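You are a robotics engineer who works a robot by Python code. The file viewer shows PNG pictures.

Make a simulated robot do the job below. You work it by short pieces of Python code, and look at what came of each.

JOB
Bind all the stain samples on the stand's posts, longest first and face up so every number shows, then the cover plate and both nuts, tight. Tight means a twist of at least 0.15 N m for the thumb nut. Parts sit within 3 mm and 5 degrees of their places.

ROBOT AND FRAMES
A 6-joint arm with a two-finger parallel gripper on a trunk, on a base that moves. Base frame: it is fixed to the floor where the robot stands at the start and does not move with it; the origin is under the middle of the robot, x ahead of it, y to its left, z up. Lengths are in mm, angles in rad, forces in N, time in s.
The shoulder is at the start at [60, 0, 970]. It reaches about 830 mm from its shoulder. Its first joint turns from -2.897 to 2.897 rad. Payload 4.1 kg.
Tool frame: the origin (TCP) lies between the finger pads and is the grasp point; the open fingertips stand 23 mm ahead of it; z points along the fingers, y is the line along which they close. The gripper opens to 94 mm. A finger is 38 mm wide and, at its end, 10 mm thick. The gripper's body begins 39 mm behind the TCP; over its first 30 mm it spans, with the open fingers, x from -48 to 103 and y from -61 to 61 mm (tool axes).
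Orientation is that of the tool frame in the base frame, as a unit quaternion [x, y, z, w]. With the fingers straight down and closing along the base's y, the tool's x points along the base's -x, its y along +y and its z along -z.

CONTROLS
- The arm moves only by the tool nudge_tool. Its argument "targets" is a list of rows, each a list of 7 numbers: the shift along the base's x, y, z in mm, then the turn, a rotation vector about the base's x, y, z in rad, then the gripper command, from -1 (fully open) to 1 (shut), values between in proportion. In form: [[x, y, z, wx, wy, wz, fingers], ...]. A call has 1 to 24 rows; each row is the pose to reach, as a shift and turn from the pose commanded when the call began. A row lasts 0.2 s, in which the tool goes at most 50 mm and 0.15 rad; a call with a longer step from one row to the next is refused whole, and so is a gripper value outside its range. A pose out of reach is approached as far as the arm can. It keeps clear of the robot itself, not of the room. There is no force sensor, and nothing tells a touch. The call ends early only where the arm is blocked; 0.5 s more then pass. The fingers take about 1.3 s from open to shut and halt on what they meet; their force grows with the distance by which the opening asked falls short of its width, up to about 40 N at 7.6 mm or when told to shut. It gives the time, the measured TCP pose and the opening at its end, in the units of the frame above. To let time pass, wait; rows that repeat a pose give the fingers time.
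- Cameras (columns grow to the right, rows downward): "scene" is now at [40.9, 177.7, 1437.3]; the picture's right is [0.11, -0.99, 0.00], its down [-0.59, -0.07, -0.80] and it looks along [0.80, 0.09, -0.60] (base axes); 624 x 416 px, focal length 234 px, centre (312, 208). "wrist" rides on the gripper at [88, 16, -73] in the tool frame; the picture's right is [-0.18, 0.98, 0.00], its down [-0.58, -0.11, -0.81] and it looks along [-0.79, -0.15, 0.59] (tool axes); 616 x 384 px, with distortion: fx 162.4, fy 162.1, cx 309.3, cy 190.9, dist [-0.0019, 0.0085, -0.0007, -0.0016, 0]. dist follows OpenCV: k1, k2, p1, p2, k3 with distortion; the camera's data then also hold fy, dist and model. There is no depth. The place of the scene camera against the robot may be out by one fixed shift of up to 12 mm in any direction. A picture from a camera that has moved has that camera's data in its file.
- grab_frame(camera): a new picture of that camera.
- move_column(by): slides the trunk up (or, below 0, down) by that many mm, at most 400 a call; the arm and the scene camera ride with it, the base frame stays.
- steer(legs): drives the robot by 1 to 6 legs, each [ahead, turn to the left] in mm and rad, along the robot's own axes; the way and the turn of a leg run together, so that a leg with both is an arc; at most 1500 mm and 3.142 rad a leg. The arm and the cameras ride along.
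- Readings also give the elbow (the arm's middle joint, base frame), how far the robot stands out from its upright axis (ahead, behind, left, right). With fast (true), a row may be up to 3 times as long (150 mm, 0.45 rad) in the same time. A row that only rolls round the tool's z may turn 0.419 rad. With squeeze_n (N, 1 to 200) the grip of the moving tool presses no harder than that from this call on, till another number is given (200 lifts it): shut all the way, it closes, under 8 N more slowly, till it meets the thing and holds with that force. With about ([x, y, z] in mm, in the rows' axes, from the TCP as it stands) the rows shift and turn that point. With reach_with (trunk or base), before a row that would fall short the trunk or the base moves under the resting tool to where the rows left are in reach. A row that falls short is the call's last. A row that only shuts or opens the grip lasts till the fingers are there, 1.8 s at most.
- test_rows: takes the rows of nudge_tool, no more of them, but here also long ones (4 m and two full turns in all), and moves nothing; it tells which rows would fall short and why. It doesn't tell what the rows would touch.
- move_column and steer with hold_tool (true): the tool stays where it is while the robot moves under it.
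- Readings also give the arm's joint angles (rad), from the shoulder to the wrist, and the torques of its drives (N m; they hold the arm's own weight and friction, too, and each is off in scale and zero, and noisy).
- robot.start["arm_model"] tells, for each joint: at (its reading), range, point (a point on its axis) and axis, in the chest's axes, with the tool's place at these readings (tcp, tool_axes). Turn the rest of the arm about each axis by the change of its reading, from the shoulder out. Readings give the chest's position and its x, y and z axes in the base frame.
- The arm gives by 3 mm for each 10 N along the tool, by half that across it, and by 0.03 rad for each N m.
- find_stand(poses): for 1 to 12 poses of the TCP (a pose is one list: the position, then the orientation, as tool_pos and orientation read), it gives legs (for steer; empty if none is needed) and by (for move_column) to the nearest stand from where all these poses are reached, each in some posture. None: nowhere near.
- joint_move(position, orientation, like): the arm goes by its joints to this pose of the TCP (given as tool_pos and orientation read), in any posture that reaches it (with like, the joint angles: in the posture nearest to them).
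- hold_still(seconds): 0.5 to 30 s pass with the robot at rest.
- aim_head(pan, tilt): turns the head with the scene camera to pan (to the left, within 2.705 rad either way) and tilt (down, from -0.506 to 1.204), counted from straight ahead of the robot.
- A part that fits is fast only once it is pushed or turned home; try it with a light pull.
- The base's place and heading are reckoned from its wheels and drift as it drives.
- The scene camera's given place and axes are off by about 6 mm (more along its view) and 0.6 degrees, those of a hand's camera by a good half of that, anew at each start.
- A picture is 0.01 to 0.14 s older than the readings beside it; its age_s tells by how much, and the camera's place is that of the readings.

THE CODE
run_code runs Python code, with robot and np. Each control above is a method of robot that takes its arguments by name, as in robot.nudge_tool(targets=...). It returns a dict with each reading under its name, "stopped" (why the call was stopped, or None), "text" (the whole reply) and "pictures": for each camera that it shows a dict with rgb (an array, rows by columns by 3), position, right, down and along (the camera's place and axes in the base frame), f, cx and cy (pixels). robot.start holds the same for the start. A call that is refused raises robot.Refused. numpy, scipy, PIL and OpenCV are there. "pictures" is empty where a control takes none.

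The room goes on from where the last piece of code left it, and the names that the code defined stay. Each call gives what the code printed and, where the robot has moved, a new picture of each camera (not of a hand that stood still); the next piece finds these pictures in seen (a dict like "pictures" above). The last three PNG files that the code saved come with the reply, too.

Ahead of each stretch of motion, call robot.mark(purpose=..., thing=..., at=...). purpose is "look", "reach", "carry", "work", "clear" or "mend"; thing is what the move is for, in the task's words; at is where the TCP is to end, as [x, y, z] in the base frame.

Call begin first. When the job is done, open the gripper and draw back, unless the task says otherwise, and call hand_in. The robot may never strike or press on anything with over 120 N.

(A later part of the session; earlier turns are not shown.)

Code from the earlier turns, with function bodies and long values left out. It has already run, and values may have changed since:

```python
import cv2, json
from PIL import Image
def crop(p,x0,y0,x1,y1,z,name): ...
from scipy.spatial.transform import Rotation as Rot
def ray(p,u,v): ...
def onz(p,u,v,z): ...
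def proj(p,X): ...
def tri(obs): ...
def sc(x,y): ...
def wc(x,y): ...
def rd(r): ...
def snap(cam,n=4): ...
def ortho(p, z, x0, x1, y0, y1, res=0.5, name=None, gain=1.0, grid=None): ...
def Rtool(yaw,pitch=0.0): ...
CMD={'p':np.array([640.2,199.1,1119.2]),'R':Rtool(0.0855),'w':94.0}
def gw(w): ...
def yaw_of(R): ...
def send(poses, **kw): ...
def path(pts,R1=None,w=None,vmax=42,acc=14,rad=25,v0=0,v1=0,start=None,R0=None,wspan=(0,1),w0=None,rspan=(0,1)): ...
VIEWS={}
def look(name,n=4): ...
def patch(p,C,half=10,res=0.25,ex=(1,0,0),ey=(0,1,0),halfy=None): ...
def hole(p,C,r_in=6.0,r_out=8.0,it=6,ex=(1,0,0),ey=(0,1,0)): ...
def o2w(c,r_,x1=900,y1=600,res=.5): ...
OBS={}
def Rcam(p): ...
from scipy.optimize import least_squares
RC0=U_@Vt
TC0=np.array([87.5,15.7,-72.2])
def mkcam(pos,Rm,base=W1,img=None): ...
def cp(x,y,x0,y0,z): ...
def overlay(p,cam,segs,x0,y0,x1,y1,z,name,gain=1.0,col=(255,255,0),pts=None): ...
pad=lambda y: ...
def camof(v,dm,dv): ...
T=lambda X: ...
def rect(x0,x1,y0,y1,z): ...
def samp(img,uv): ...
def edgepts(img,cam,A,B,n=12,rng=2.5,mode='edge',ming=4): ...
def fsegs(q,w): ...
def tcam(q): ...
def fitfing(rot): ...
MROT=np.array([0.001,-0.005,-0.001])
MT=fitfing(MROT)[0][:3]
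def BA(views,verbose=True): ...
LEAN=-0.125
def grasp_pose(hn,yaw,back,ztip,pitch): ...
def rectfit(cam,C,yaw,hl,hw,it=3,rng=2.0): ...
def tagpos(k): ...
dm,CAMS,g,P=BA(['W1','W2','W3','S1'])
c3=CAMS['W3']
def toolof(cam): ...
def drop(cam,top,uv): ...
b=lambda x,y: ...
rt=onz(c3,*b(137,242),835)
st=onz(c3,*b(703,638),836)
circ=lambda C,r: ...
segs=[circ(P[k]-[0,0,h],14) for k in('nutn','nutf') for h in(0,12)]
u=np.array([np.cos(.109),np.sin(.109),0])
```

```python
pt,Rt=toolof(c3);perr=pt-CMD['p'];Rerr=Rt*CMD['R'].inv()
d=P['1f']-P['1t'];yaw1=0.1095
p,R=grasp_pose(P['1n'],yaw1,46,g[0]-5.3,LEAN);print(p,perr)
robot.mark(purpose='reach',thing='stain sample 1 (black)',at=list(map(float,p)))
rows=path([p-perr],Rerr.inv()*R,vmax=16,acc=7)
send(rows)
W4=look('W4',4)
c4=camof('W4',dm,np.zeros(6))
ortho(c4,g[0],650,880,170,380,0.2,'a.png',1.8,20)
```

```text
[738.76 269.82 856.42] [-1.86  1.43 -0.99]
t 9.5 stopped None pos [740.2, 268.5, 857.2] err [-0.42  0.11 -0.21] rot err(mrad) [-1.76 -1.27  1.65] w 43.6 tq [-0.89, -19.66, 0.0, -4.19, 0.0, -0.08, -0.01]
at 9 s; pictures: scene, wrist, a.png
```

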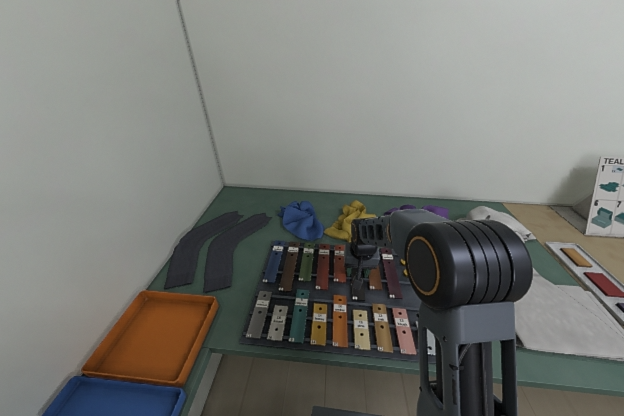

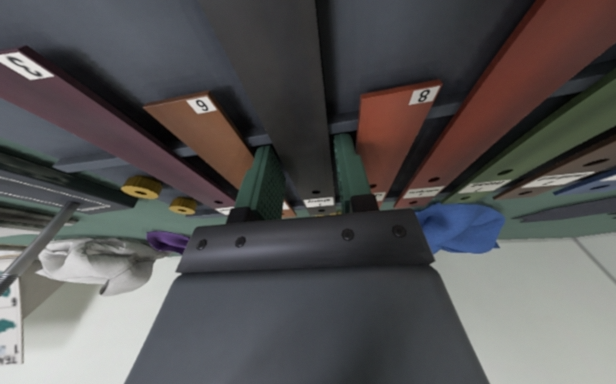

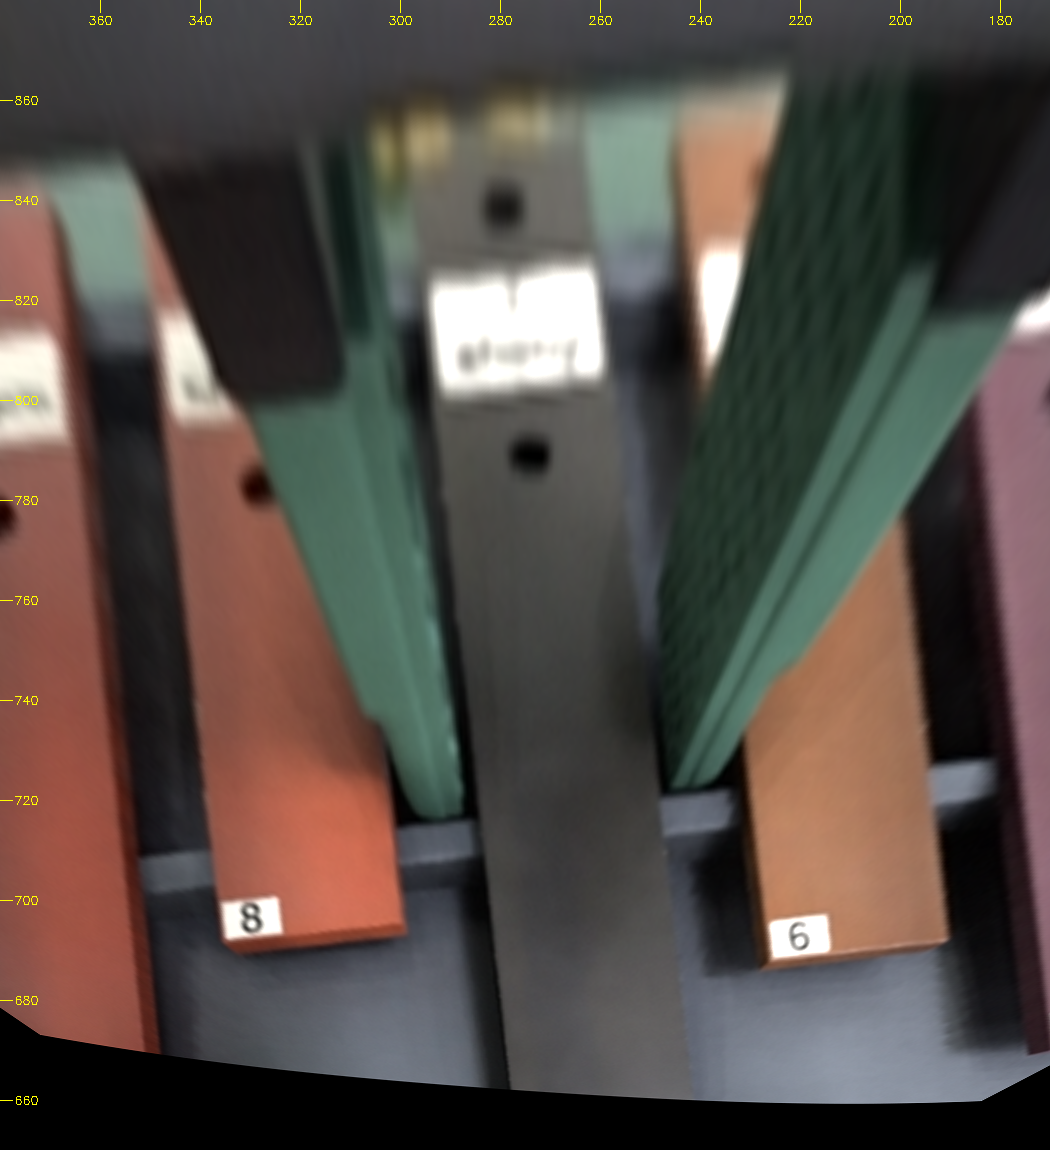

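```python
def addobs(v,cam,holes=(),tags=()):
    for k in holes:
        C,uv,dia=hole(cam,P[k])
        if np.isfinite(uv).all() and 6<dia<9.5 and np.linalg.norm(C-P[k])<6: OBS[(v,k)]=uv
        else: print('bad',k,C-P[k],dia)
    for k in tags:
        d=P[k+'f']-P[k+'n'];C,uv,sz=rectfit(cam,P[k+'t'],np.arctan2(d[1],d[0]),3.7,5.8)
        if np.isfinite(uv).all() and 6<sz[0]<9.5 and 10.5<sz[1]<13.5: OBS[(v,k+'t')]=uv
        else: print('bad tag',k,sz)
addobs('W4',c4,['1n','1f','4n','4f','7n','7f','2n','3n','nutn','nutf'],['8','6'])
dm,CAMS,g,P=BA(['W1','W2','W3','W4','S1'])
def report(v):
    pt,Rt=toolof(CAMS[v]);p=VIEWS[v];print(v,'vision-cmd',pt-p['cmd'],1e3*(Rt*p['Rcmd'].inv()).as_rotvec(),'reading-cmd',np.array(p['r']['tool_pos'])-p['cmd'])
for v in('W1','W2','W3','W4'): report(v)
pt,Rt=toolof(CAMS['W4']);print('tip',pt+Rt.apply([0,0,23]),'holes in tool',Rt.inv().apply(P['1n']-pt),Rt.inv().apply(P['1f']-pt))
send([(CMD['p'],CMD['R'],0)],squeeze_n=25)
W5=look('W5',8)
c5=camof('W5',dm,np.zeros(6))
ortho(c5,g[0],650,880,170,380,0.2,'a.png',1.8,20)
```

```text
bad 2n [-4.55  2.86  0.  ] 1.6366776
rms 0.5655892403355941 mount [-1.64  2.87  1.36  2.52 -3.49 -1.44] +- [0.43 0.45 0.43 1.19 1.58 1.91] g [838.97 839.88  49.93] +- [0.72 0.74 0.18]
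W1 [-0.08  0.41 -0.03 -0.11 -1.64 -0.39]
W2 [ 0.1  -0.12 -0.1  -0.97  0.75  1.45]
W3 [ 0.84 -1.28  0.21 -1.38  0.78 -0.2 ]
W4 [-0.78  0.64 -0.11  0.96  0.1  -0.42]
S1 [-12.1    8.86   6.16 -15.74   3.62   4.88]
W1 vision-cmd [ 0.38  0.   -0.07] [-0.69 -0.66 -0.93] reading-cmd [0. 0. 0.]
W2 vision-cmd [ 0.44 -0.24 -0.18] [-4.83 -0.84 -2.77] reading-cmd [ 1.5  0.4 -0.6]
W3 vision-cmd [-1.4   1.02 -0.91] [-0.88 -1.72 -2.95] reading-cmd [-0.69  1.33 -0.97]
W4 vision-cmd [-0.12  0.38  0.04] [-2.34 -1.71  2.7 ] reading-cmd [-0.42  0.11 -0.21]
tip [743.35 269.05 834.63] holes in tool [-45.12   0.48  24.28] [-94.65   0.18  30.48]
t 10.4 stopped None pos [740.2, 268.5, 857.3] err [-0.42  0.11 -0.11] rot err(mrad) [-1.76 -1.27  1.65] w 34.8 tq [-1.4, -18.71, -0.27, -3.91, -0.02, -0.09, 0.02]
at 10 s; pictures: scene, wrist, a.png
```

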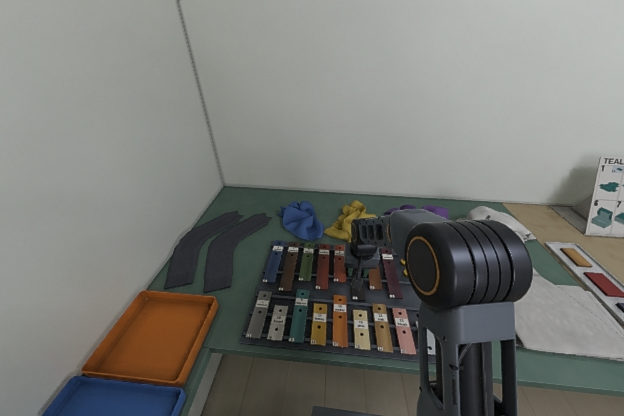

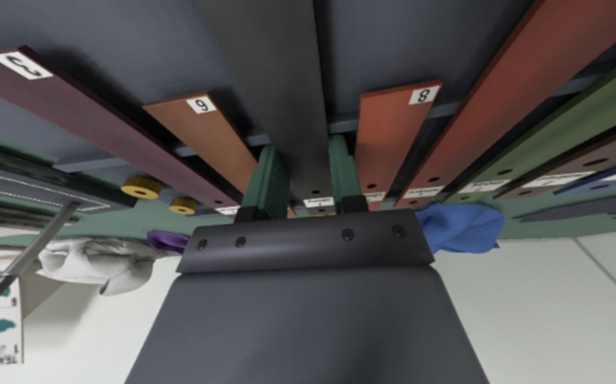

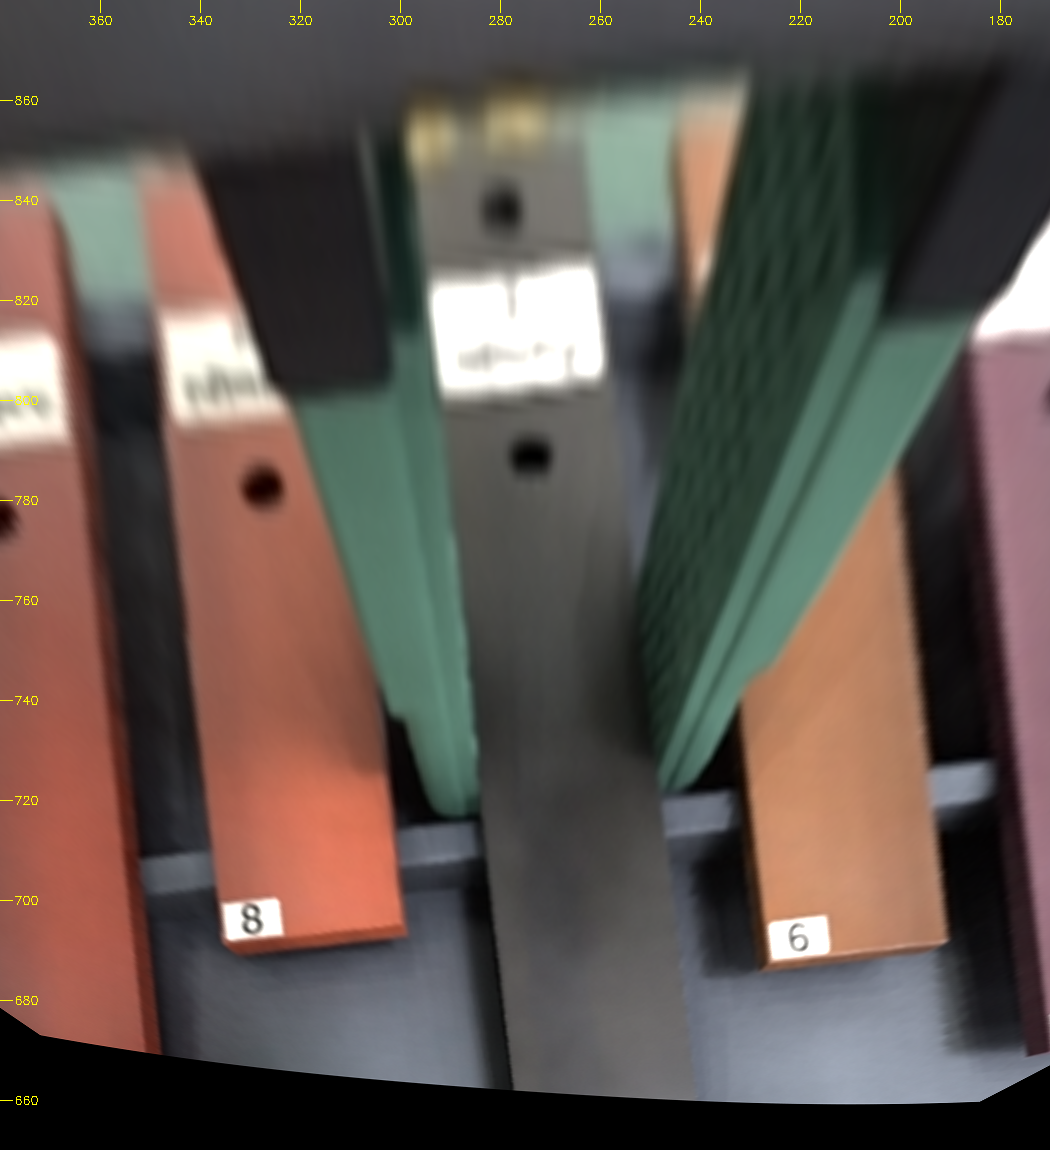

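```python
YS=0.18
R=Rtool(YS,LEAN);p=np.array([702,118,932])-R.apply([0,0,23])
robot.mark(purpose='carry',thing='stain sample 1 (black)',at=[693,-1,949])
send(path([CMD['p']+[0,0,55],p],R,vmax=42,acc=12,rad=40,rspan=(.15,1)))
W6=look('W6',8)
c6=camof('W6',dm,np.zeros(6))
crop({'rgb':np.clip(W6['f32']*1.4,0,255).astype(np.uint8)},60,0,420,230,4,'a.png')
ortho(c6,836,600,880,-80,300,0.3,'b.png',1.5,20)
```

```text
t 12.6 stopped None pos [700.2, 115.4, 953.1] err [ 1.02 -2.09 -1.72] rot err(mrad) [-2.55 -3.83 -5.59] w 34.8 tq [-0.95, -13.74, -0.15, -4.63, 0.04, -0.04, 0.07]
at 13 s; pictures: scene, wrist, a.png, b.png
```

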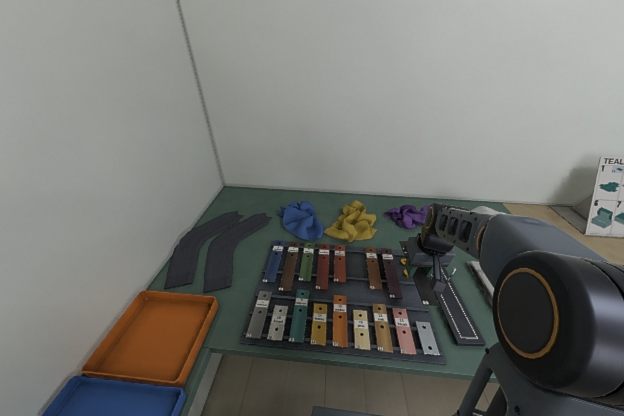

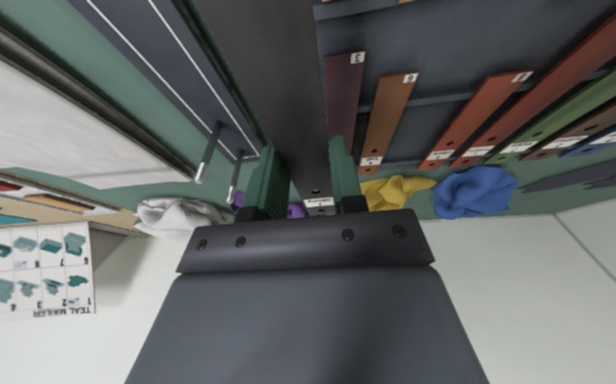

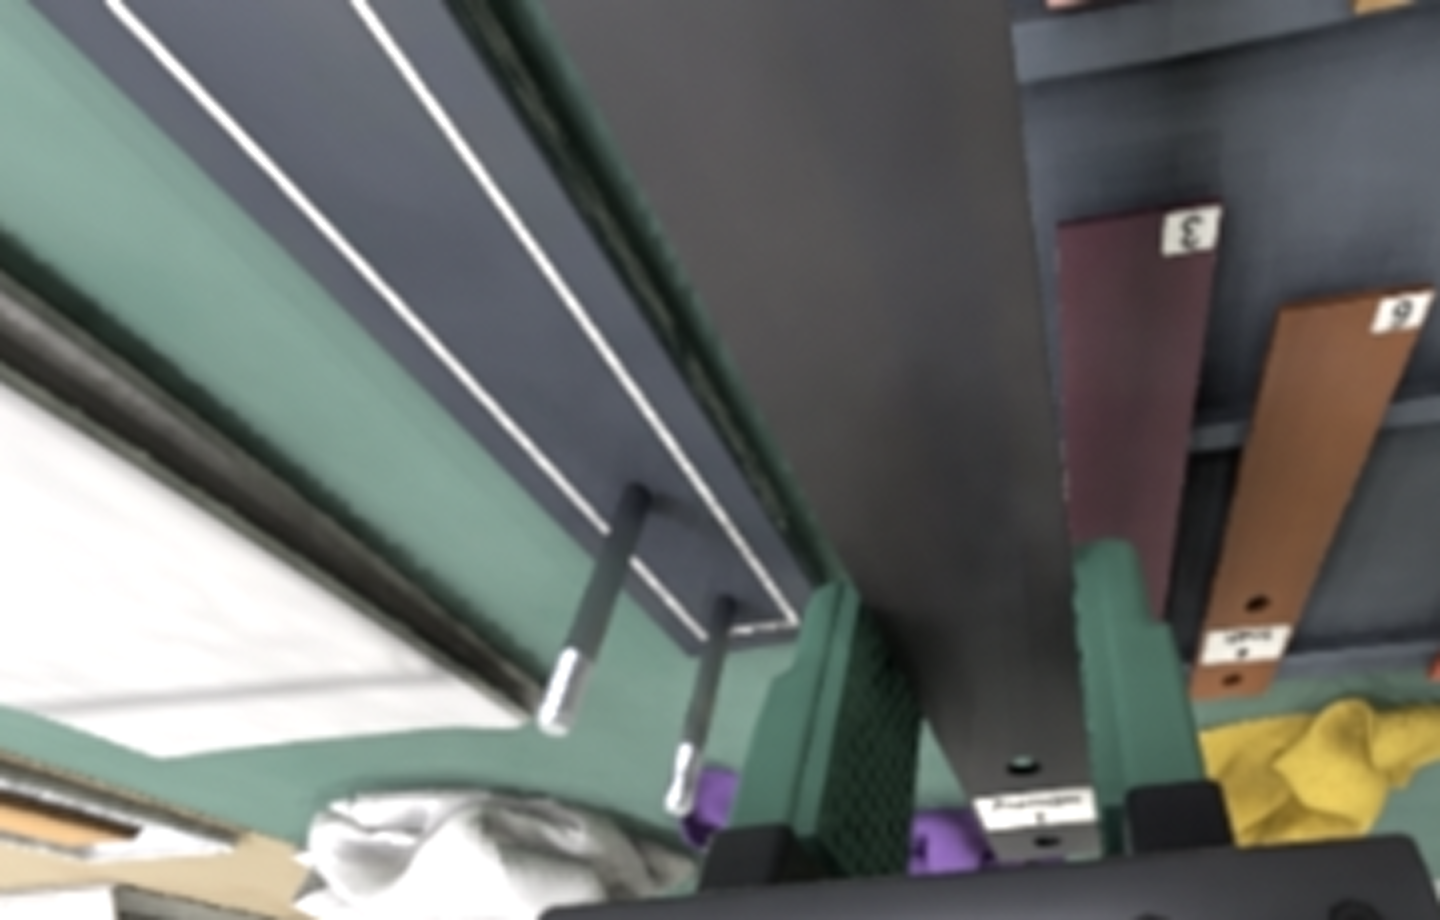

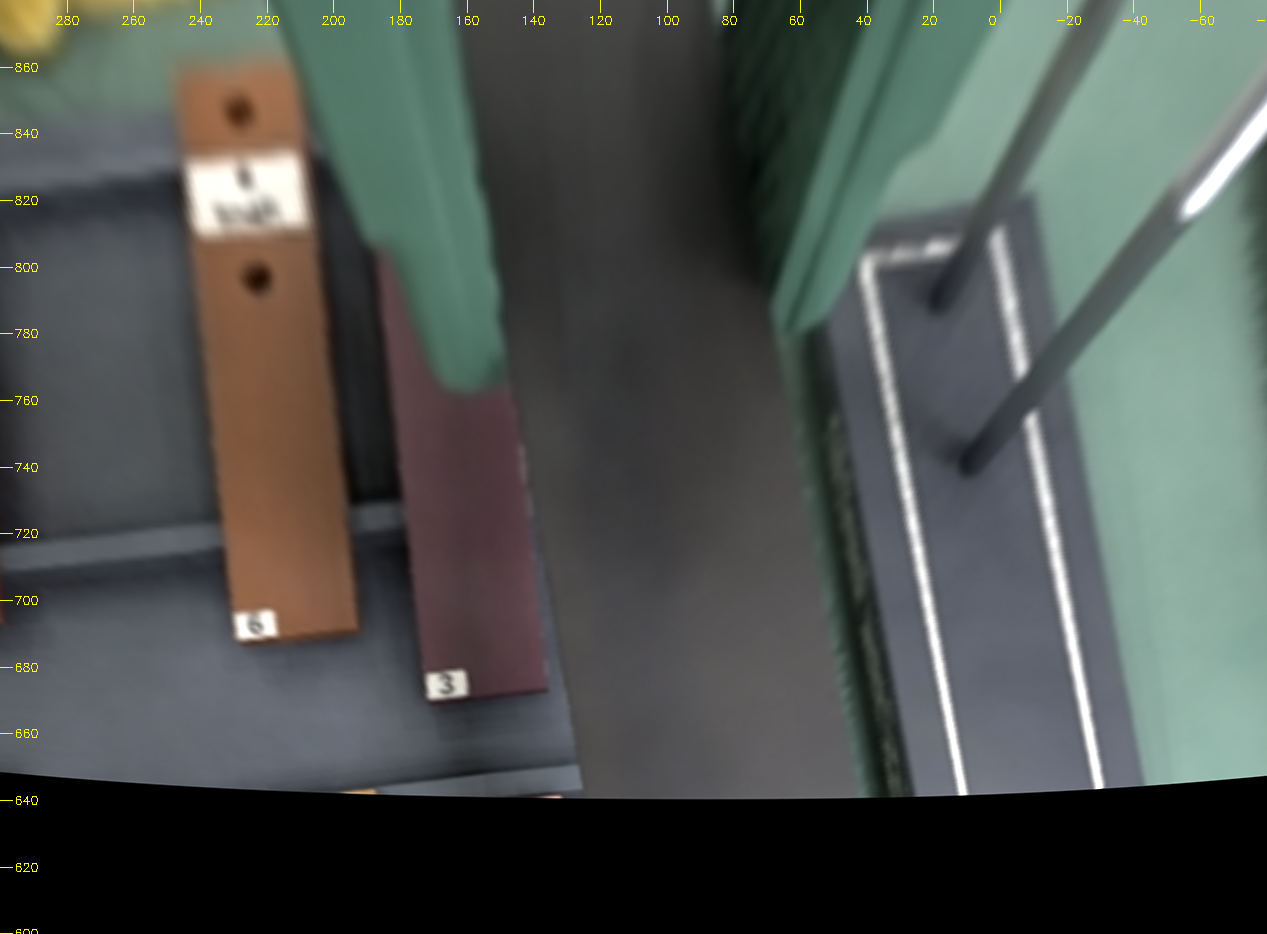

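```python
addobs('W6',c6,['6n','6f','8n','8f','4n','4f','7n','7f'],['8','6','3'])
dm,CAMS,g,P=BA(['W1','W2','W3','W4','W6','S1']);report('W6')
# stand model: x,y of near post, yaw, top z, outline half width, far end, near end, post height, post spacing, outline lateral offset
ST=dict(x=741.,y=8.,yaw=0.18,z=836.,hw=20.,ef=66.5,en=-148.,h=84.,sp=50.,oy=0.)
def sf(S,a,b,z): 
    c,s_=np.cos(S['yaw']),np.sin(S['yaw']);a=np.asarray(a,float);b=np.asarray(b,float)
    return np.stack(np.broadcast_arrays(S['x']+a*c-b*s_,S['y']+a*s_+b*c,S['z']+np.asarray(z,float)),-1)
def stand_segs(S):
    hw,oy=S['hw'],S['oy']
    return {'oL':(sf(S,S['en']+5,oy+hw,0),sf(S,S['ef']-5,oy+hw,0)),'oR':(sf(S,S['en']+5,oy-hw,0),sf(S,S['ef']-5,oy-hw,0)),
     'oF':(sf(S,S['ef'],hw-5,0),sf(S,S['ef'],-hw+5,0)),'oN':(sf(S,S['en'],hw-5,0),sf(S,S['en'],-hw+5,0)),
     'pN':(sf(S,0,0,0),sf(S,0,0,S['h'])),'pF':(sf(S,S['sp'],0,0),sf(S,S['sp'],0,S['h']))}
def postview(cam,base,name=None,z0=-5,z1=95,half=10,res=.125):
    d=np.array(base[:2])-cam['position'][:2];d/=np.linalg.norm(d);n=np.array([-d[1],d[0],0])
    im,A,B=patch(cam,np.array(base)+[0,0,(z0+z1)/2],half=(z1-z0)/2,res=res,ex=(0,0,-1),ey=-n,halfy=half)
    return im
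ims=[]
for v in('W1','W2','W3','W4','W6'):
    for a in(0,50):
        im=np.clip(postview(CAMS[v],sf(ST,a,0,0),half=9)*1.5,0,255).astype(np.uint8).copy();im[::8,72]=(255,0,0);im[int((95-84)*8),::4]=(255,0,0);im[int((95-64)*8),::4]=(255,0,0);im[int(95*8),::4]=(255,0,0);ims.append(im)
Image.fromarray(np.hstack(ims)).save('a.png')
overlay(CAMS['W6'],CAMS['W6'],[np.array(v) for v in stand_segs(ST).values()],80,0,280,210,5,'b.png',1.4,col=(255,0,0))
```

```text
rms 0.5598985354769489 mount [-1.55  2.9   1.45  2.64 -4.38 -1.18] +- [0.42 0.44 0.42 1.09 1.35 1.8 ] g [839.13 840.07  49.92] +- [0.67 0.7  0.16]
W1 [-0.18  0.53 -0.09 -0.07 -1.24 -0.36]
W2 [-0.01 -0.04 -0.08 -0.94  0.99  1.45]
W3 [ 0.81 -1.2   0.35 -1.46  1.2  -0.22]
W4 [-0.79  0.72  0.06  0.84  0.66 -0.43]
W6 [ 0.24 -0.27 -0.27  0.16 -1.72 -0.29]
S1 [-12.13   8.93   5.78 -15.68   3.26   4.73]
W6 vision-cmd [ 0.77 -0.08 -2.06] [-1.86 -3.73 -5.33] reading-cmd [ 1.02 -2.09 -1.72]
at 13 s; pictures: a.png, b.png
```

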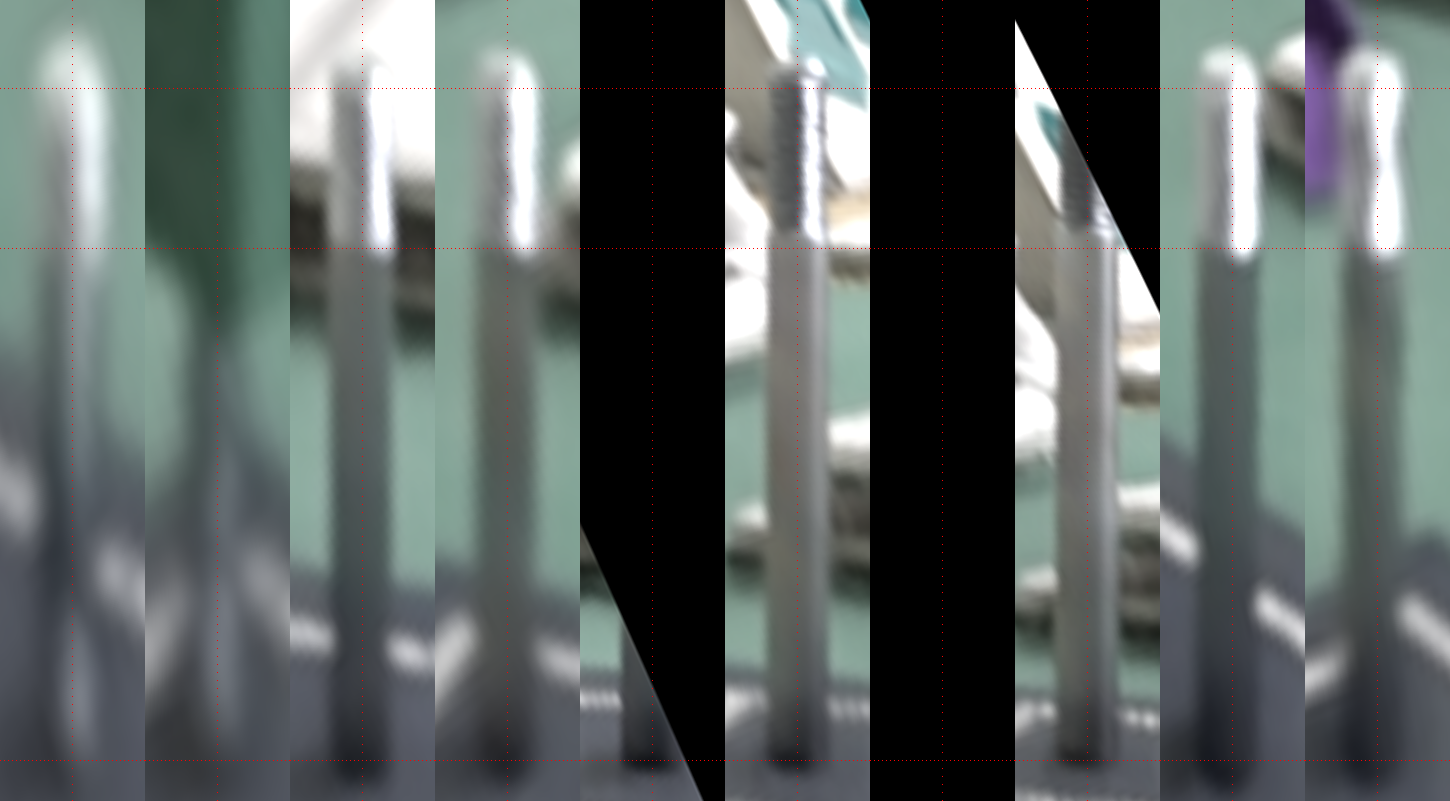

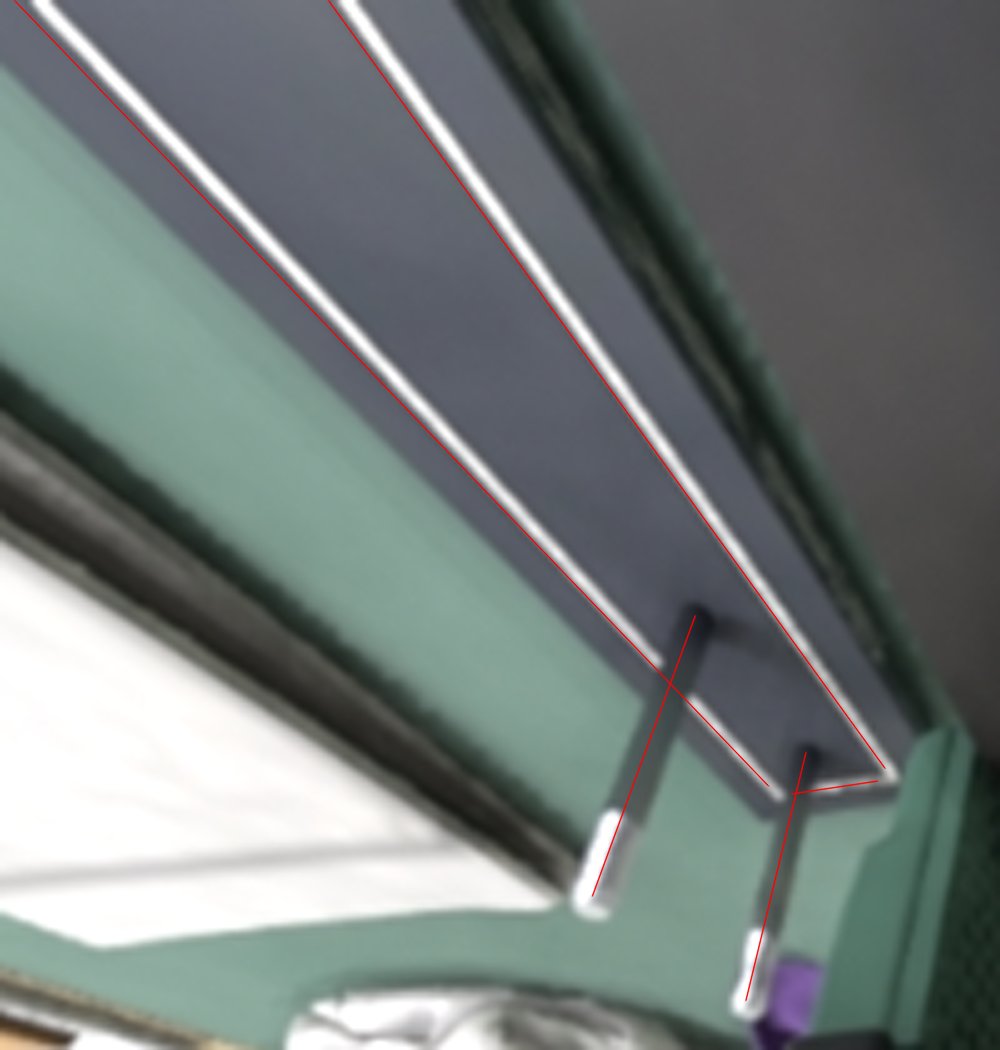

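```python
import matplotlib
matplotlib.use('Agg')
import matplotlib.pyplot as plt
fig,ax=plt.subplots(2,2,figsize=(14,9))
for v,a,z0,z1 in(('W4',50,10,14),('W3',50,14,19),('W3',50,43,50),('W2',0,28,45),('W6',0,36,58),('W6',50,28,58),('W2',50,28,45)):
    im=postview(CAMS[v],sf(ST,a,0,0),z0=z0,z1=z1,half=9).mean((0,2));ax[0,0].plot(np.linspace(-9,9,len(im)),im,label=v+str(a))
ax[0,0].legend();ax[0,0].grid()
for v,k in(('W3','1n'),('W3','4n'),('W4','1n'),('W2','6n'),('W2','8n'),('W1','12f'),('W1','13f'),('W1','cf'),('W1','15f')):
    d=P[k][:2]-CAMS[v]['position'][:2];d/=np.linalg.norm(d)
    im,A,B=patch(CAMS[v],P[k],half=.5,halfy=9,res=.125,ex=(d[0],d[1],0),ey=(-d[1],d[0],0));pr=im.mean((0,2));ax[0,1].plot(B[0],pr/np.mean(np.r_[pr[:10],pr[-10:]]),label=v+k)
ax[0,1].legend();ax[0,1].grid()
im=postview(CAMS['W3'],sf(ST,50,0,0),z0=60,z1=95,half=12);ax[1,0].imshow(np.clip(im,0,255).astype(np.uint8),extent=[-12,12,60,95])
im=np.hstack([postview(CAMS[v],sf(ST,a,0,0),z0=60,z1=95,half=8) for v,a in(('W6',0),('W6',50),('W2',0),('W2',50))]);ax[1,1].imshow(np.clip(im,0,255).astype(np.uint8),extent=[0,64,60,95])
plt.tight_layout();plt.savefig('a.png')
```

```text
Traceback (most recent call last):
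  File "code21", line 2, in <module>
    import matplotlib
ModuleNotFoundError: No module named 'matplotlib'
at 13 s; pictures: none, as the robot has not moved
```

```python
def fwhm(x,pr):
    c=np.argmin(np.abs(x));L=pr[(x<-5.5)&(x>-8)].mean();R_=pr[(x>5.5)&(x<8)].mean()
    out=[]
    for sg,bg in((-1,L),(1,R_)):
        fg=pr[(sg*x>0.5)&(sg*x<2.0)].mean();m=(fg+bg)/2
        idx=np.arange(c,len(x)) if sg>0 else np.arange(c,-1,-1);v=(pr[idx]-m)*np.sign(bg-fg);j=np.argmax(v>0)
        out.append(x[idx[j-1]]+(x[idx[j]]-x[idx[j-1]])*(-v[j-1])/(v[j]-v[j-1]))
    return out
for v,a,z0,z1 in(('W4',50,10,14),('W3',50,14,19),('W3',50,43,50),('W2',0,28,45),('W6',0,36,58),('W6',50,28,58),('W2',50,28,45)):
    im=postview(CAMS[v],sf(ST,a,0,0),z0=z0,z1=z1,half=9).mean(0)[:,1];x=np.linspace(-9,9,len(im))
    e=fwhm(x,im);e2=fwhm(x,(im/255)**2.2);print(v,a,np.round(e,2),'dia',round(e[1]-e[0],2),'linear',round(e2[1]-e2[0],2),im[24:-24:4].round())
for v,k in(('W3','1n'),('W3','4n'),('W4','1n'),('W2','6n'),('W2','8n'),('W1','12f'),('W1','13f'),('W1','cf'),('W1','15f')):
    d=P[k][:2]-CAMS[v]['position'][:2];d/=np.linalg.norm(d)
    im,A,B=patch(CAMS[v],P[k],half=.5,halfy=9,res=.125,ex=(d[0],d[1],0),ey=(-d[1],d[0],0));pr=im.mean((0,2));x=B[0]
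    e=fwhm(x,pr);e2=fwhm(x,(np.clip(pr,0,255)/255)**2.2);print(v,k,np.round(e,2),'dia',round(e[1]-e[0],2),'linear',round(e2[1]-e2[0],2),pr[24:-24:4].round())
im=np.hstack([postview(CAMS[v],sf(ST,a,0,0),z0=60,z1=95,half=7,res=.05) for v,a in(('W3',50),('W6',0),('W6',50),('W2',0),('W2',50))])
im=np.clip(im,0,255).astype(np.uint8).copy()
for z in(65,75,85): im[int((95-z)*20),::6]=(255,0,0)
Image.fromarray(im).save('a.png')
```

```text
W4 50 [-4.05  2.04] dia 6.09 linear 6.27 [90. 89. 88. 83. 75. 69. 66. 65. 63. 62. 60. 58. 57. 56. 57. 61. 67. 71. 72. 74. 80. 83. 81. 78. 77.]
W3 50 [-3.87  3.58] dia 7.44 linear 7.68 [111. 111. 110. 104.  91.  77.  68.  66.  65.  64.  63.  62.  62.  61.  62.  65.  69.  72.  75.  81.  93. 102. 105. 104. 103.]
W3 50 [-3.84  3.7 ] dia 7.55 linear 7.74 [ 99. 100. 100.  98.  91.  83.  78.  77.  78.  77.  78.  78.  78.  79.  82.  87.  95. 101. 101. 101. 108. 115. 119. 120. 121.]
W2 0 [-4.04  3.53] dia 7.57 linear 7.92 [116. 114. 110. 100.  86.  71.  62.  58.  58.  58.  59.  59.  60.  61.  62.  63.  64.  68.  76.  88. 101. 111. 115. 116. 116.]
W6 0 [-4.4   3.26] dia 7.66 linear 7.93 [101.  99.  93.  82.  71.  63.  59.  59.  59.  60.  60.  61.  62.  63.  64.  65.  67.  72.  81.  93. 103. 108. 109. 110. 109.]
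W6 50 [-4.45  3.13] dia 7.58 linear 7.94 [110. 105.  98.  88.  78.  69.  64.  61.  60.  61.  63.  64.  66.  67.  69.  72.  75.  81.  89.  97. 104. 109. 111. 112. 112.]
W2 50 [-4.    3.51] dia 7.51 linear 7.92 [109. 107. 102.  95.  85.  76.  68.  63.  61.  61.  61.  61.  61.  61.  62.  63.  65.  70.  77.  86.  95. 103. 108. 110. 111.]
W3 1n [-3.95  3.85] dia 7.81 linear 8.87 [53. 50. 46. 38. 28. 19.  9.  4.  0.  1.  2.  3.  5.  6.  6.  7.  7. 10. 13. 21. 27. 35. 40. 43. 44.]
W3 4n [-4.22  3.81] dia 8.03 linear 8.86 [59. 56. 50. 39. 26. 15.  8.  6.  5.  6.  7.  8.  7.  7.  7.  8.  8. 10. 15. 22. 33. 42. 48. 50. 50.]
W4 1n [-3.78  3.79] dia 7.57 linear 8.75 [49. 48. 46. 39. 29. 17.  8.  1. -0. -0. -0. -0.  0.  0.  0.  2.  3.  7. 11. 18. 25. 34. 39. 43. 44.]
W2 6n [-3.39  3.71] dia 7.09 linear 8.64 [82. 80. 74. 67. 59. 49. 37. 28. 20. 12.  8.  7.  7.  7.  9. 12. 19. 25. 32. 43. 52. 60. 69. 76. 80.]
W2 8n [-3.84  3.72] dia 7.55 linear 8.87 [76. 73. 66. 57. 48. 38. 28. 21. 15. 11. 10. 11. 12. 12. 14. 18. 20. 24. 32. 39. 46. 54. 61. 64. 67.]
W1 12f [-3.83  3.44] dia 7.27 linear 8.91 [118. 112.  99.  84.  70.  52.  37.  25.  15.   8.   6.   8.   9.   9.  10.  17.  25.  33.  46.  61.  72.  83.  94.  99. 102.]
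W1 13f [-3.69  3.82] dia 7.51 linear 9.11 [147. 140. 126. 109.  91.  71.  49.  32.  20.  11.   6.   5.   6.   6.   5.   7.  15.  26.  41.  59.  80.  99. 114. 127. 137.]
W1 cf [-4.32  4.09] dia 8.41 linear 9.37 [209. 194. 171. 134.  96.  60.  40.  29.  23.  27.  31.  33.  31.  29.  24.  14.   8.  16.  35.  69. 104. 139. 172. 191. 201.]
W1 15f [-4.08  4.07] dia 8.15 linear 9.23 [152. 145. 129. 104.  78.  52.  28.  14.  11.  11.  11.  11.  11.  11.  10.   8.   7.  13.  27.  46.  73. 103. 126. 140. 147.]
at 13 s; pictures: a.png
```

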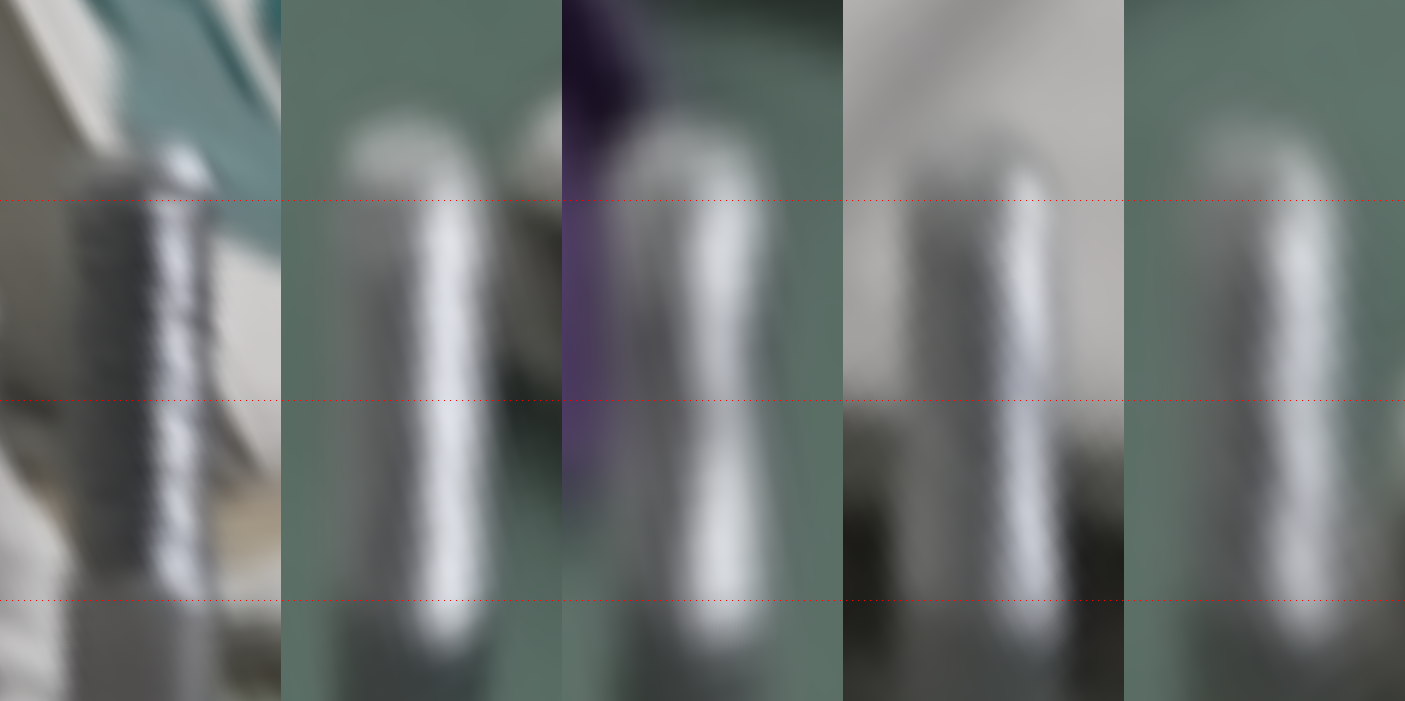

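```python
def lin(p):
    key=id(p['f32'])
    if key not in LINC: LINC[key]=(p['f32'],((np.clip(p['f32'],0,255)/255)**2.2*255).astype(np.float32))
    return LINC[key][1]
LINC={}
LOBS={}  # (view,feature)->(t,uv,normal,sigma)
def meas_ridge(cam,A,B,trs,step=6,rng=3.0):
    L=np.linalg.norm(B-A);ts=np.concatenate([np.arange(a,b,step/L) for a,b in trs]);out=[]
    img=lin(cam)
    for t in ts:
        X=A+(B-A)*t;uv=proj(cam,X)[0]
        if not(5<uv[0]<img.shape[1]-6 and 5<uv[1]<img.shape[0]-6): continue
        d=proj(cam,X+(B-A)*1e-3)[0]-uv;d/=np.linalg.norm(d);nr=np.array([-d[1],d[0]])
        ss=np.arange(-rng-2.5,rng+2.51,.125)
        pr=samp(img,uv+ss[None,:,None]*nr+np.linspace(-1.2,1.2,5)[:,None,None]*d).mean((0,2))
        j=np.argmax(pr*(np.abs(ss)<=rng));bg=np.percentile(pr,20)
        if pr[j]<bg*2.0 or abs(ss[j])>=rng: continue
        w=np.clip(pr-bg-.25*(pr[j]-bg),0,None)*(np.abs(ss-ss[j])<2.5)
        out.append((t,uv+nr*(w*ss).sum()/w.sum(),nr))
    return out
def meas_post(cam,base,H,zr):
    out=[];d=np.array(base[:2])-cam['position'][:2];d/=np.linalg.norm(d);n=np.array([-d[1],d[0],0])
    for z0,z1 in zr:
        for z in np.arange(z0+2,z1-1.9,4):
            im=postview(cam,base,z0=z-2,z1=z+2,half=9);pr=((np.clip(im,0,255)/255)**2.2).mean(0)[:,1];x=np.linspace(-9,9,len(pr))
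            e=fwhm(x,pr)
            if not 7.2<e[1]-e[0]<8.6: print('post skip',z,np.round(e,2));continue
            X=np.array(base)+[0,0,z]-n*(e[0]+e[1])/2;uv=proj(cam,X)[0];dd=proj(cam,X+[0,0,.1])[0]-uv;dd/=np.linalg.norm(dd)
            out.append((z/H,uv,np.array([-dd[1],dd[0]])))
    return out
def put(v,k,o,sig):
    if o: LOBS[(v,k)]=(np.array([a[0] for a in o]),np.array([a[1] for a in o]),np.array([a[2] for a in o]),sig)
ST['h']=87.;ST['yaw']=0.175
def meas_stand(v,spec):
    sg=stand_segs(ST);c_=CAMS[v]
    for k,r_ in spec.items():
        if k[0]=='o': put(v,k,meas_ridge(c_,*sg[k],r_,step=8 if k in('oL','oR') else 5),0.2 if v[0]=='W' else 0.4)
        else: put(v,k,meas_post(c_,sg[k][0],ST['h'],r_),0.15)
SPEC={'W1':{'oL':[(0,1)],'oR':[(0,.68)],'oF':[(0,.4)],'oN':[(0,1.01)]},
 'W2':{'oL':[(0,1)],'oR':[(0,.7),(.85,.93)],'oF':[(0,.7)],'pN':[(26,47)],'pF':[(26,48)]},
 'W3':{'oL':[(.6,1)],'pF':[(12,21),(42,51)]},
 'W6':{'oL':[(0,1)],'oR':[(0,.72),(.9,1)],'oF':[(0,.45)],'pN':[(36,60)],'pF':[(28,60)]},
 'S1':{'oL':[(0,1)],'oR':[(0,.75)],'oN':[(0,1.01)]}}
for v in SPEC: meas_stand(v,SPEC[v])
print({k:len(o[0]) for k,o in LOBS.items()})
SK=['x','y','yaw','z','hw','ef','en','oy']
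def segs_all(S): return stand_segs(S)
def BA2(views,verbose=True,SKEYS=None):
    SKEYS=SKEYS or SK
    keys=sorted({k for v,k in OBS if v in views});nv=len(views);ns=len(SKEYS)
    tipc=(Rot.from_rotvec(MROT).as_matrix()@RC0).T@(np.array([0,0,23])-TC0-MT)
    o1=6+6*nv;o2=o1+3;o3=o2+ns
    def unpack(x):
        dm=x[:6];dv=x[6:o1].reshape(nv,6);g=x[o1:o2];S=dict(ST);S.update(zip(SKEYS,x[o2:o3]));S['sp']=g[2];xy=x[o3:].reshape(-1,2)
        return dm,dv,g,S,{k:np.r_[xy[i],g[1] if k.startswith('nut') else g[0]] for i,k in enumerate(keys)}
    vk={v:[k for k in keys if (v,k) in OBS] for v in views};vl={v:[k for vv,k in LOBS if vv==v] for v in views}
    def res(x,detail=False):
        dm,dv,g,S,P=unpack(x);e=[((Rot.from_rotvec(dm[3:]).as_matrix()@RC0).T@(np.array([0,0,23])-TC0-dm[:3])-tipc)/0.4,(dm[3:]-MROT)/[.002,.005,.002],[S['oy']/0.1,(g[2]-50)/0.1]]
        sg=segs_all(S)
        for i,v in enumerate(views):
            c=camof(v,dm,dv[i]);ks=vk[v]
            if ks: e.append(((proj(c,[P[k] for k in ks])-[OBS[(v,k)] for k in ks])/0.12).ravel())
            for k in vl[v]:
                t,uv,nr,sig=LOBS[(v,k)];A,B=sg[k];r_=((proj(c,A+(B-A)*t[:,None])-uv)*nr).sum(1);e.append(r_/sig)
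                if detail: print(v,k,'mean %.2f sd %.2f n %d'%(r_.mean(),r_.std(),len(r_)))
            e.append(dv[i]/([8,8,8,.01,.01,.01] if v[0]=='S' else [.7,.7,.7,.0015,.0015,.0015]))
        e.append([(np.linalg.norm(P[k]-P[k[:-1]+'n'])-g[2])/0.05 for k in keys if k[-1]=='f' and k[:-1]+'n' in P and not k.startswith('nut')])
        return np.concatenate(e)
    x0=np.r_[dm,np.zeros(6*nv),g,[ST[k] for k in SKEYS],np.ravel([P[k][:2] for k in keys])]
    f=least_squares(res,x0,loss='soft_l1',f_scale=2,x_scale='jac');dm_,dv,g_,S,P_=unpack(f.x)
    cov=np.linalg.inv(f.jac.T@f.jac);sd=np.sqrt(np.diag(cov));sc_=np.array([1,1,1,1e3,1e3,1e3])
    if verbose:
        print('rms',np.sqrt(np.mean(f.fun**2)),'mount',dm_*sc_,'g',g_)
        for i,v in enumerate(views): print(v,dv[i]*sc_)
        print({k:(round(float(S[k]),4 if 'yaw' in k else 2),round(float(sd[o2+i]),4 if 'yaw' in k else 2)) for i,k in enumerate(SKEYS)});res(f.x,True)
    return dm_,{v:camof(v,dm_,dv[i]) for i,v in enumerate(views)},g_,S,P_
VL=['W1','W2','W3','W4','W6','S1']
dm,CAMS,g,ST,P=BA2(VL,False)
for v in SPEC: meas_stand(v,SPEC[v])
dm,CAMS,g,ST,P=BA2(VL)
for v in VL[:-1]: report(v)
```

```text
{('W1', 'oL'): 26, ('W1', 'oR'): 18, ('W1', 'oF'): 3, ('W1', 'oN'): 7, ('W2', 'oL'): 22, ('W2', 'oR'): 15, ('W2', 'oF'): 5, ('W2', 'pN'): 5, ('W2', 'pF'): 5, ('W3', 'oL'): 9, ('W3', 'pF'): 4, ('W6', 'oL'): 19, ('W6', 'oR'): 16, ('W6', 'oF'): 3, ('W6', 'pN'): 6, ('W6', 'pF'): 8, ('S1', 'oL'): 26, ('S1', 'oR'): 20, ('S1', 'oN'): 7}
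rms 0.5024078522320097 mount [-1.58  2.94  1.41  2.84 -3.94 -0.99] g [838.84 839.85  49.96]
W1 [-0.22  0.58  0.01  0.08 -1.47 -0.36]
W2 [-0.06  0.11 -0.06 -1.06  0.66  1.25]
W3 [ 0.85 -1.11  0.24 -1.46  1.23 -0.16]
W4 [-0.78  0.81 -0.12  0.85  0.46 -0.47]
W6 [ 0.31 -0.58 -0.12  0.59 -0.87 -0.21]
S1 [-12.61   8.79   5.8  -15.26   2.87   4.74]
{'x': (740.9, 0.72), 'y': (8.5, 0.7), 'yaw': (0.1815, 0.0021), 'z': (836.23, 0.65), 'hw': (20.19, 0.05), 'ef': (65.15, 0.21), 'en': (-147.23, 0.33), 'oy': (0.0, 0.09)}
W1 oL mean -0.02 sd 0.06 n 26
W1 oR mean 0.01 sd 0.04 n 18
W1 oF mean -0.08 sd 0.14 n 3
W1 oN mean 0.00 sd 0.05 n 7
W2 oL mean -0.01 sd 0.03 n 22
W2 oR mean 0.01 sd 0.03 n 15
W2 oF mean -0.10 sd 0.27 n 5
W2 pN mean 0.04 sd 0.03 n 5
W2 pF mean -0.01 sd 0.01 n 5
W3 oL mean 0.01 sd 0.08 n 9
W3 pF mean -0.01 sd 0.18 n 4
W6 oL mean 0.02 sd 0.02 n 20
W6 oR mean -0.01 sd 0.03 n 16
W6 oF mean 0.15 sd 0.13 n 3
W6 pN mean -0.03 sd 0.08 n 6
W6 pF mean 0.02 sd 0.04 n 8
S1 oL mean -0.04 sd 0.08 n 26
S1 oR mean 0.00 sd 0.06 n 19
S1 oN mean -0.02 sd 0.21 n 7
W1 vision-cmd [ 0.23  0.19 -0.04] [-0.49 -0.48 -0.9 ] reading-cmd [0. 0. 0.]
W2 vision-cmd [ 0.29 -0.03 -0.13] [-4.92 -0.93 -2.97] reading-cmd [ 1.5  0.4 -0.6]
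W3 vision-cmd [-1.42  1.19 -0.93] [-0.97 -1.27 -2.92] reading-cmd [-0.69  1.33 -0.97]
W4 vision-cmd [-0.15  0.54 -0.  ] [-2.46 -1.35  2.65] reading-cmd [-0.42  0.11 -0.21]
W6 vision-cmd [ 0.79 -0.36 -1.99] [-1.43 -2.87 -5.25] reading-cmd [ 1.02 -2.09 -1.72]
at 13 s; pictures: none, as the robot has not moved
```

```python
def withimg(cam,p):
    d=dict(cam);d['f32']=p['f32'];d['rgb']=p['rgb'];return d
def linimg(cam):
    d=dict(cam);d['f32']=lin(cam);return d
def side_edges(cam,hn,yaw,ranges,hw=18,rng=2.5,verbose=False):
    # lateral offset of the two long edges at stations a (mm from near hole), in the sample's top plane
    u=np.array([np.cos(yaw),np.sin(yaw),0]);n=np.array([-u[1],u[0],0]);out=[];img=lin(cam)
    for sg,a in ranges:
        ss=np.arange(-rng-1,rng+1.01,.05);aa=a+np.linspace(-3,3,7)
        X=hn+aa[:,None,None]*u+(sg*hw+ss)[None,:,None]*n;uv=proj(cam,X.reshape(-1,3)).reshape(7,-1,2)
        if uv[...,1].min()<2 or uv[...,0].min()<2 or uv[...,0].max()>613: continue
        pr=samp(img,uv).mean(0);gq=np.linalg.norm(pr[10:]-pr[:-10],axis=1);s2=ss[5:-5];j=np.argmax(gq*(abs(s2)<rng))
        w=np.clip(gq-.5*gq[j],0,None)*(abs(s2-s2[j])<1.2)
        out.append((sg,a,(w*s2).sum()/w.sum(),gq[j]/ (pr.mean()+1e-6)))
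    return np.array(out)
cg=CAMS['W4'];yw=0.1095
for v in('W4','W5','W6'):
    c_=withimg(cg,VIEWS[v]);u=np.array([np.cos(yw),np.sin(yw),0]);n=np.array([-u[1],u[0],0])
    hn=hole(c_,P['1n'])[0];hf=hole(c_,P['1f'])[0];lb,_,sz=rectfit(linimg(c_),(P['1n']+P['1f'])/2,yw,11.5,16)
    print(v,[np.round([(X-P['1n'])@u,(X-P['1n'])@n],2) for X in(hn,hf,lb)],np.round(sz,2))
    print(side_edges(c_,P['1n'],yw,[(sg,a) for sg in(1,-1) for a in(-120,-110,-100,-90,-80)]).T[1:].round(2))
for v in('W2','W3'):
    lb,_,sz=rectfit(linimg(CAMS[v]),(P['1n']+P['1f'])/2,yw,11.5,16);print(v,np.round([(lb-P['1n'])@u,(lb-P['1n'])@n],2),sz)
im=np.hstack([cv2.resize(np.clip(VIEWS[v]['f32'][175:215,290:345]*1.3,0,255).astype(np.uint8),None,fx=9,fy=9,interpolation=cv2.INTER_CUBIC) for v in('W4','W5','W6')]);Image.fromarray(im).save('a.png')
```

```text
W4 [array([ 0.  , -0.01]), array([49.86, -0.12]), array([24.94, -0.22])] [20.48 31.91]
[[-120.   -110.   -100.    -90.    -80.   -120.   -110.   -100.    -90.    -80.  ]
 [  -0.26   -0.32   -0.25   -0.31   -0.32   -0.17   -0.07   -0.1    -0.15    0.26]
 [   2.17    1.89    1.74    1.89    1.3     0.18    0.22    0.14    0.17    0.26]]
W5 [array([-0.25, -0.14]), array([49.23, -0.06]), array([24.42, -0.2 ])] [20.08 31.88]
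[[-120.   -110.   -100.    -90.    -80.   -120.   -110.   -100.    -90.    -80.  ]
 [  -0.93   -0.88   -0.91   -0.77   -0.82   -0.95   -0.81   -0.85   -0.83   -0.35]
 [   2.47    2.27    2.      2.02    1.26    0.15    0.18    0.11    0.15    0.19]]
W6 [array([ 0.67, -0.14]), array([49.23, -0.12]), array([24.39, -0.2 ])] [20.16 32.  ]
[[-120.   -110.   -100.    -90.    -80.   -120.   -110.   -100.    -90.    -80.  ]
 [  -0.91   -0.9    -0.8    -0.28   -0.62   -2.07   -2.16   -2.34   -2.25   -2.31]
 [   0.85    0.78    0.41    0.27    0.71    0.55    0.49    0.45    0.4     0.42]]
W2 [25.03 -0.22] (np.float64(20.296658186613136), np.float64(32.284323193608486))
W3 [25.14 -0.11] (np.float64(20.410095304382953), np.float64(32.051316948673616))
at 13 s; pictures: a.png
```

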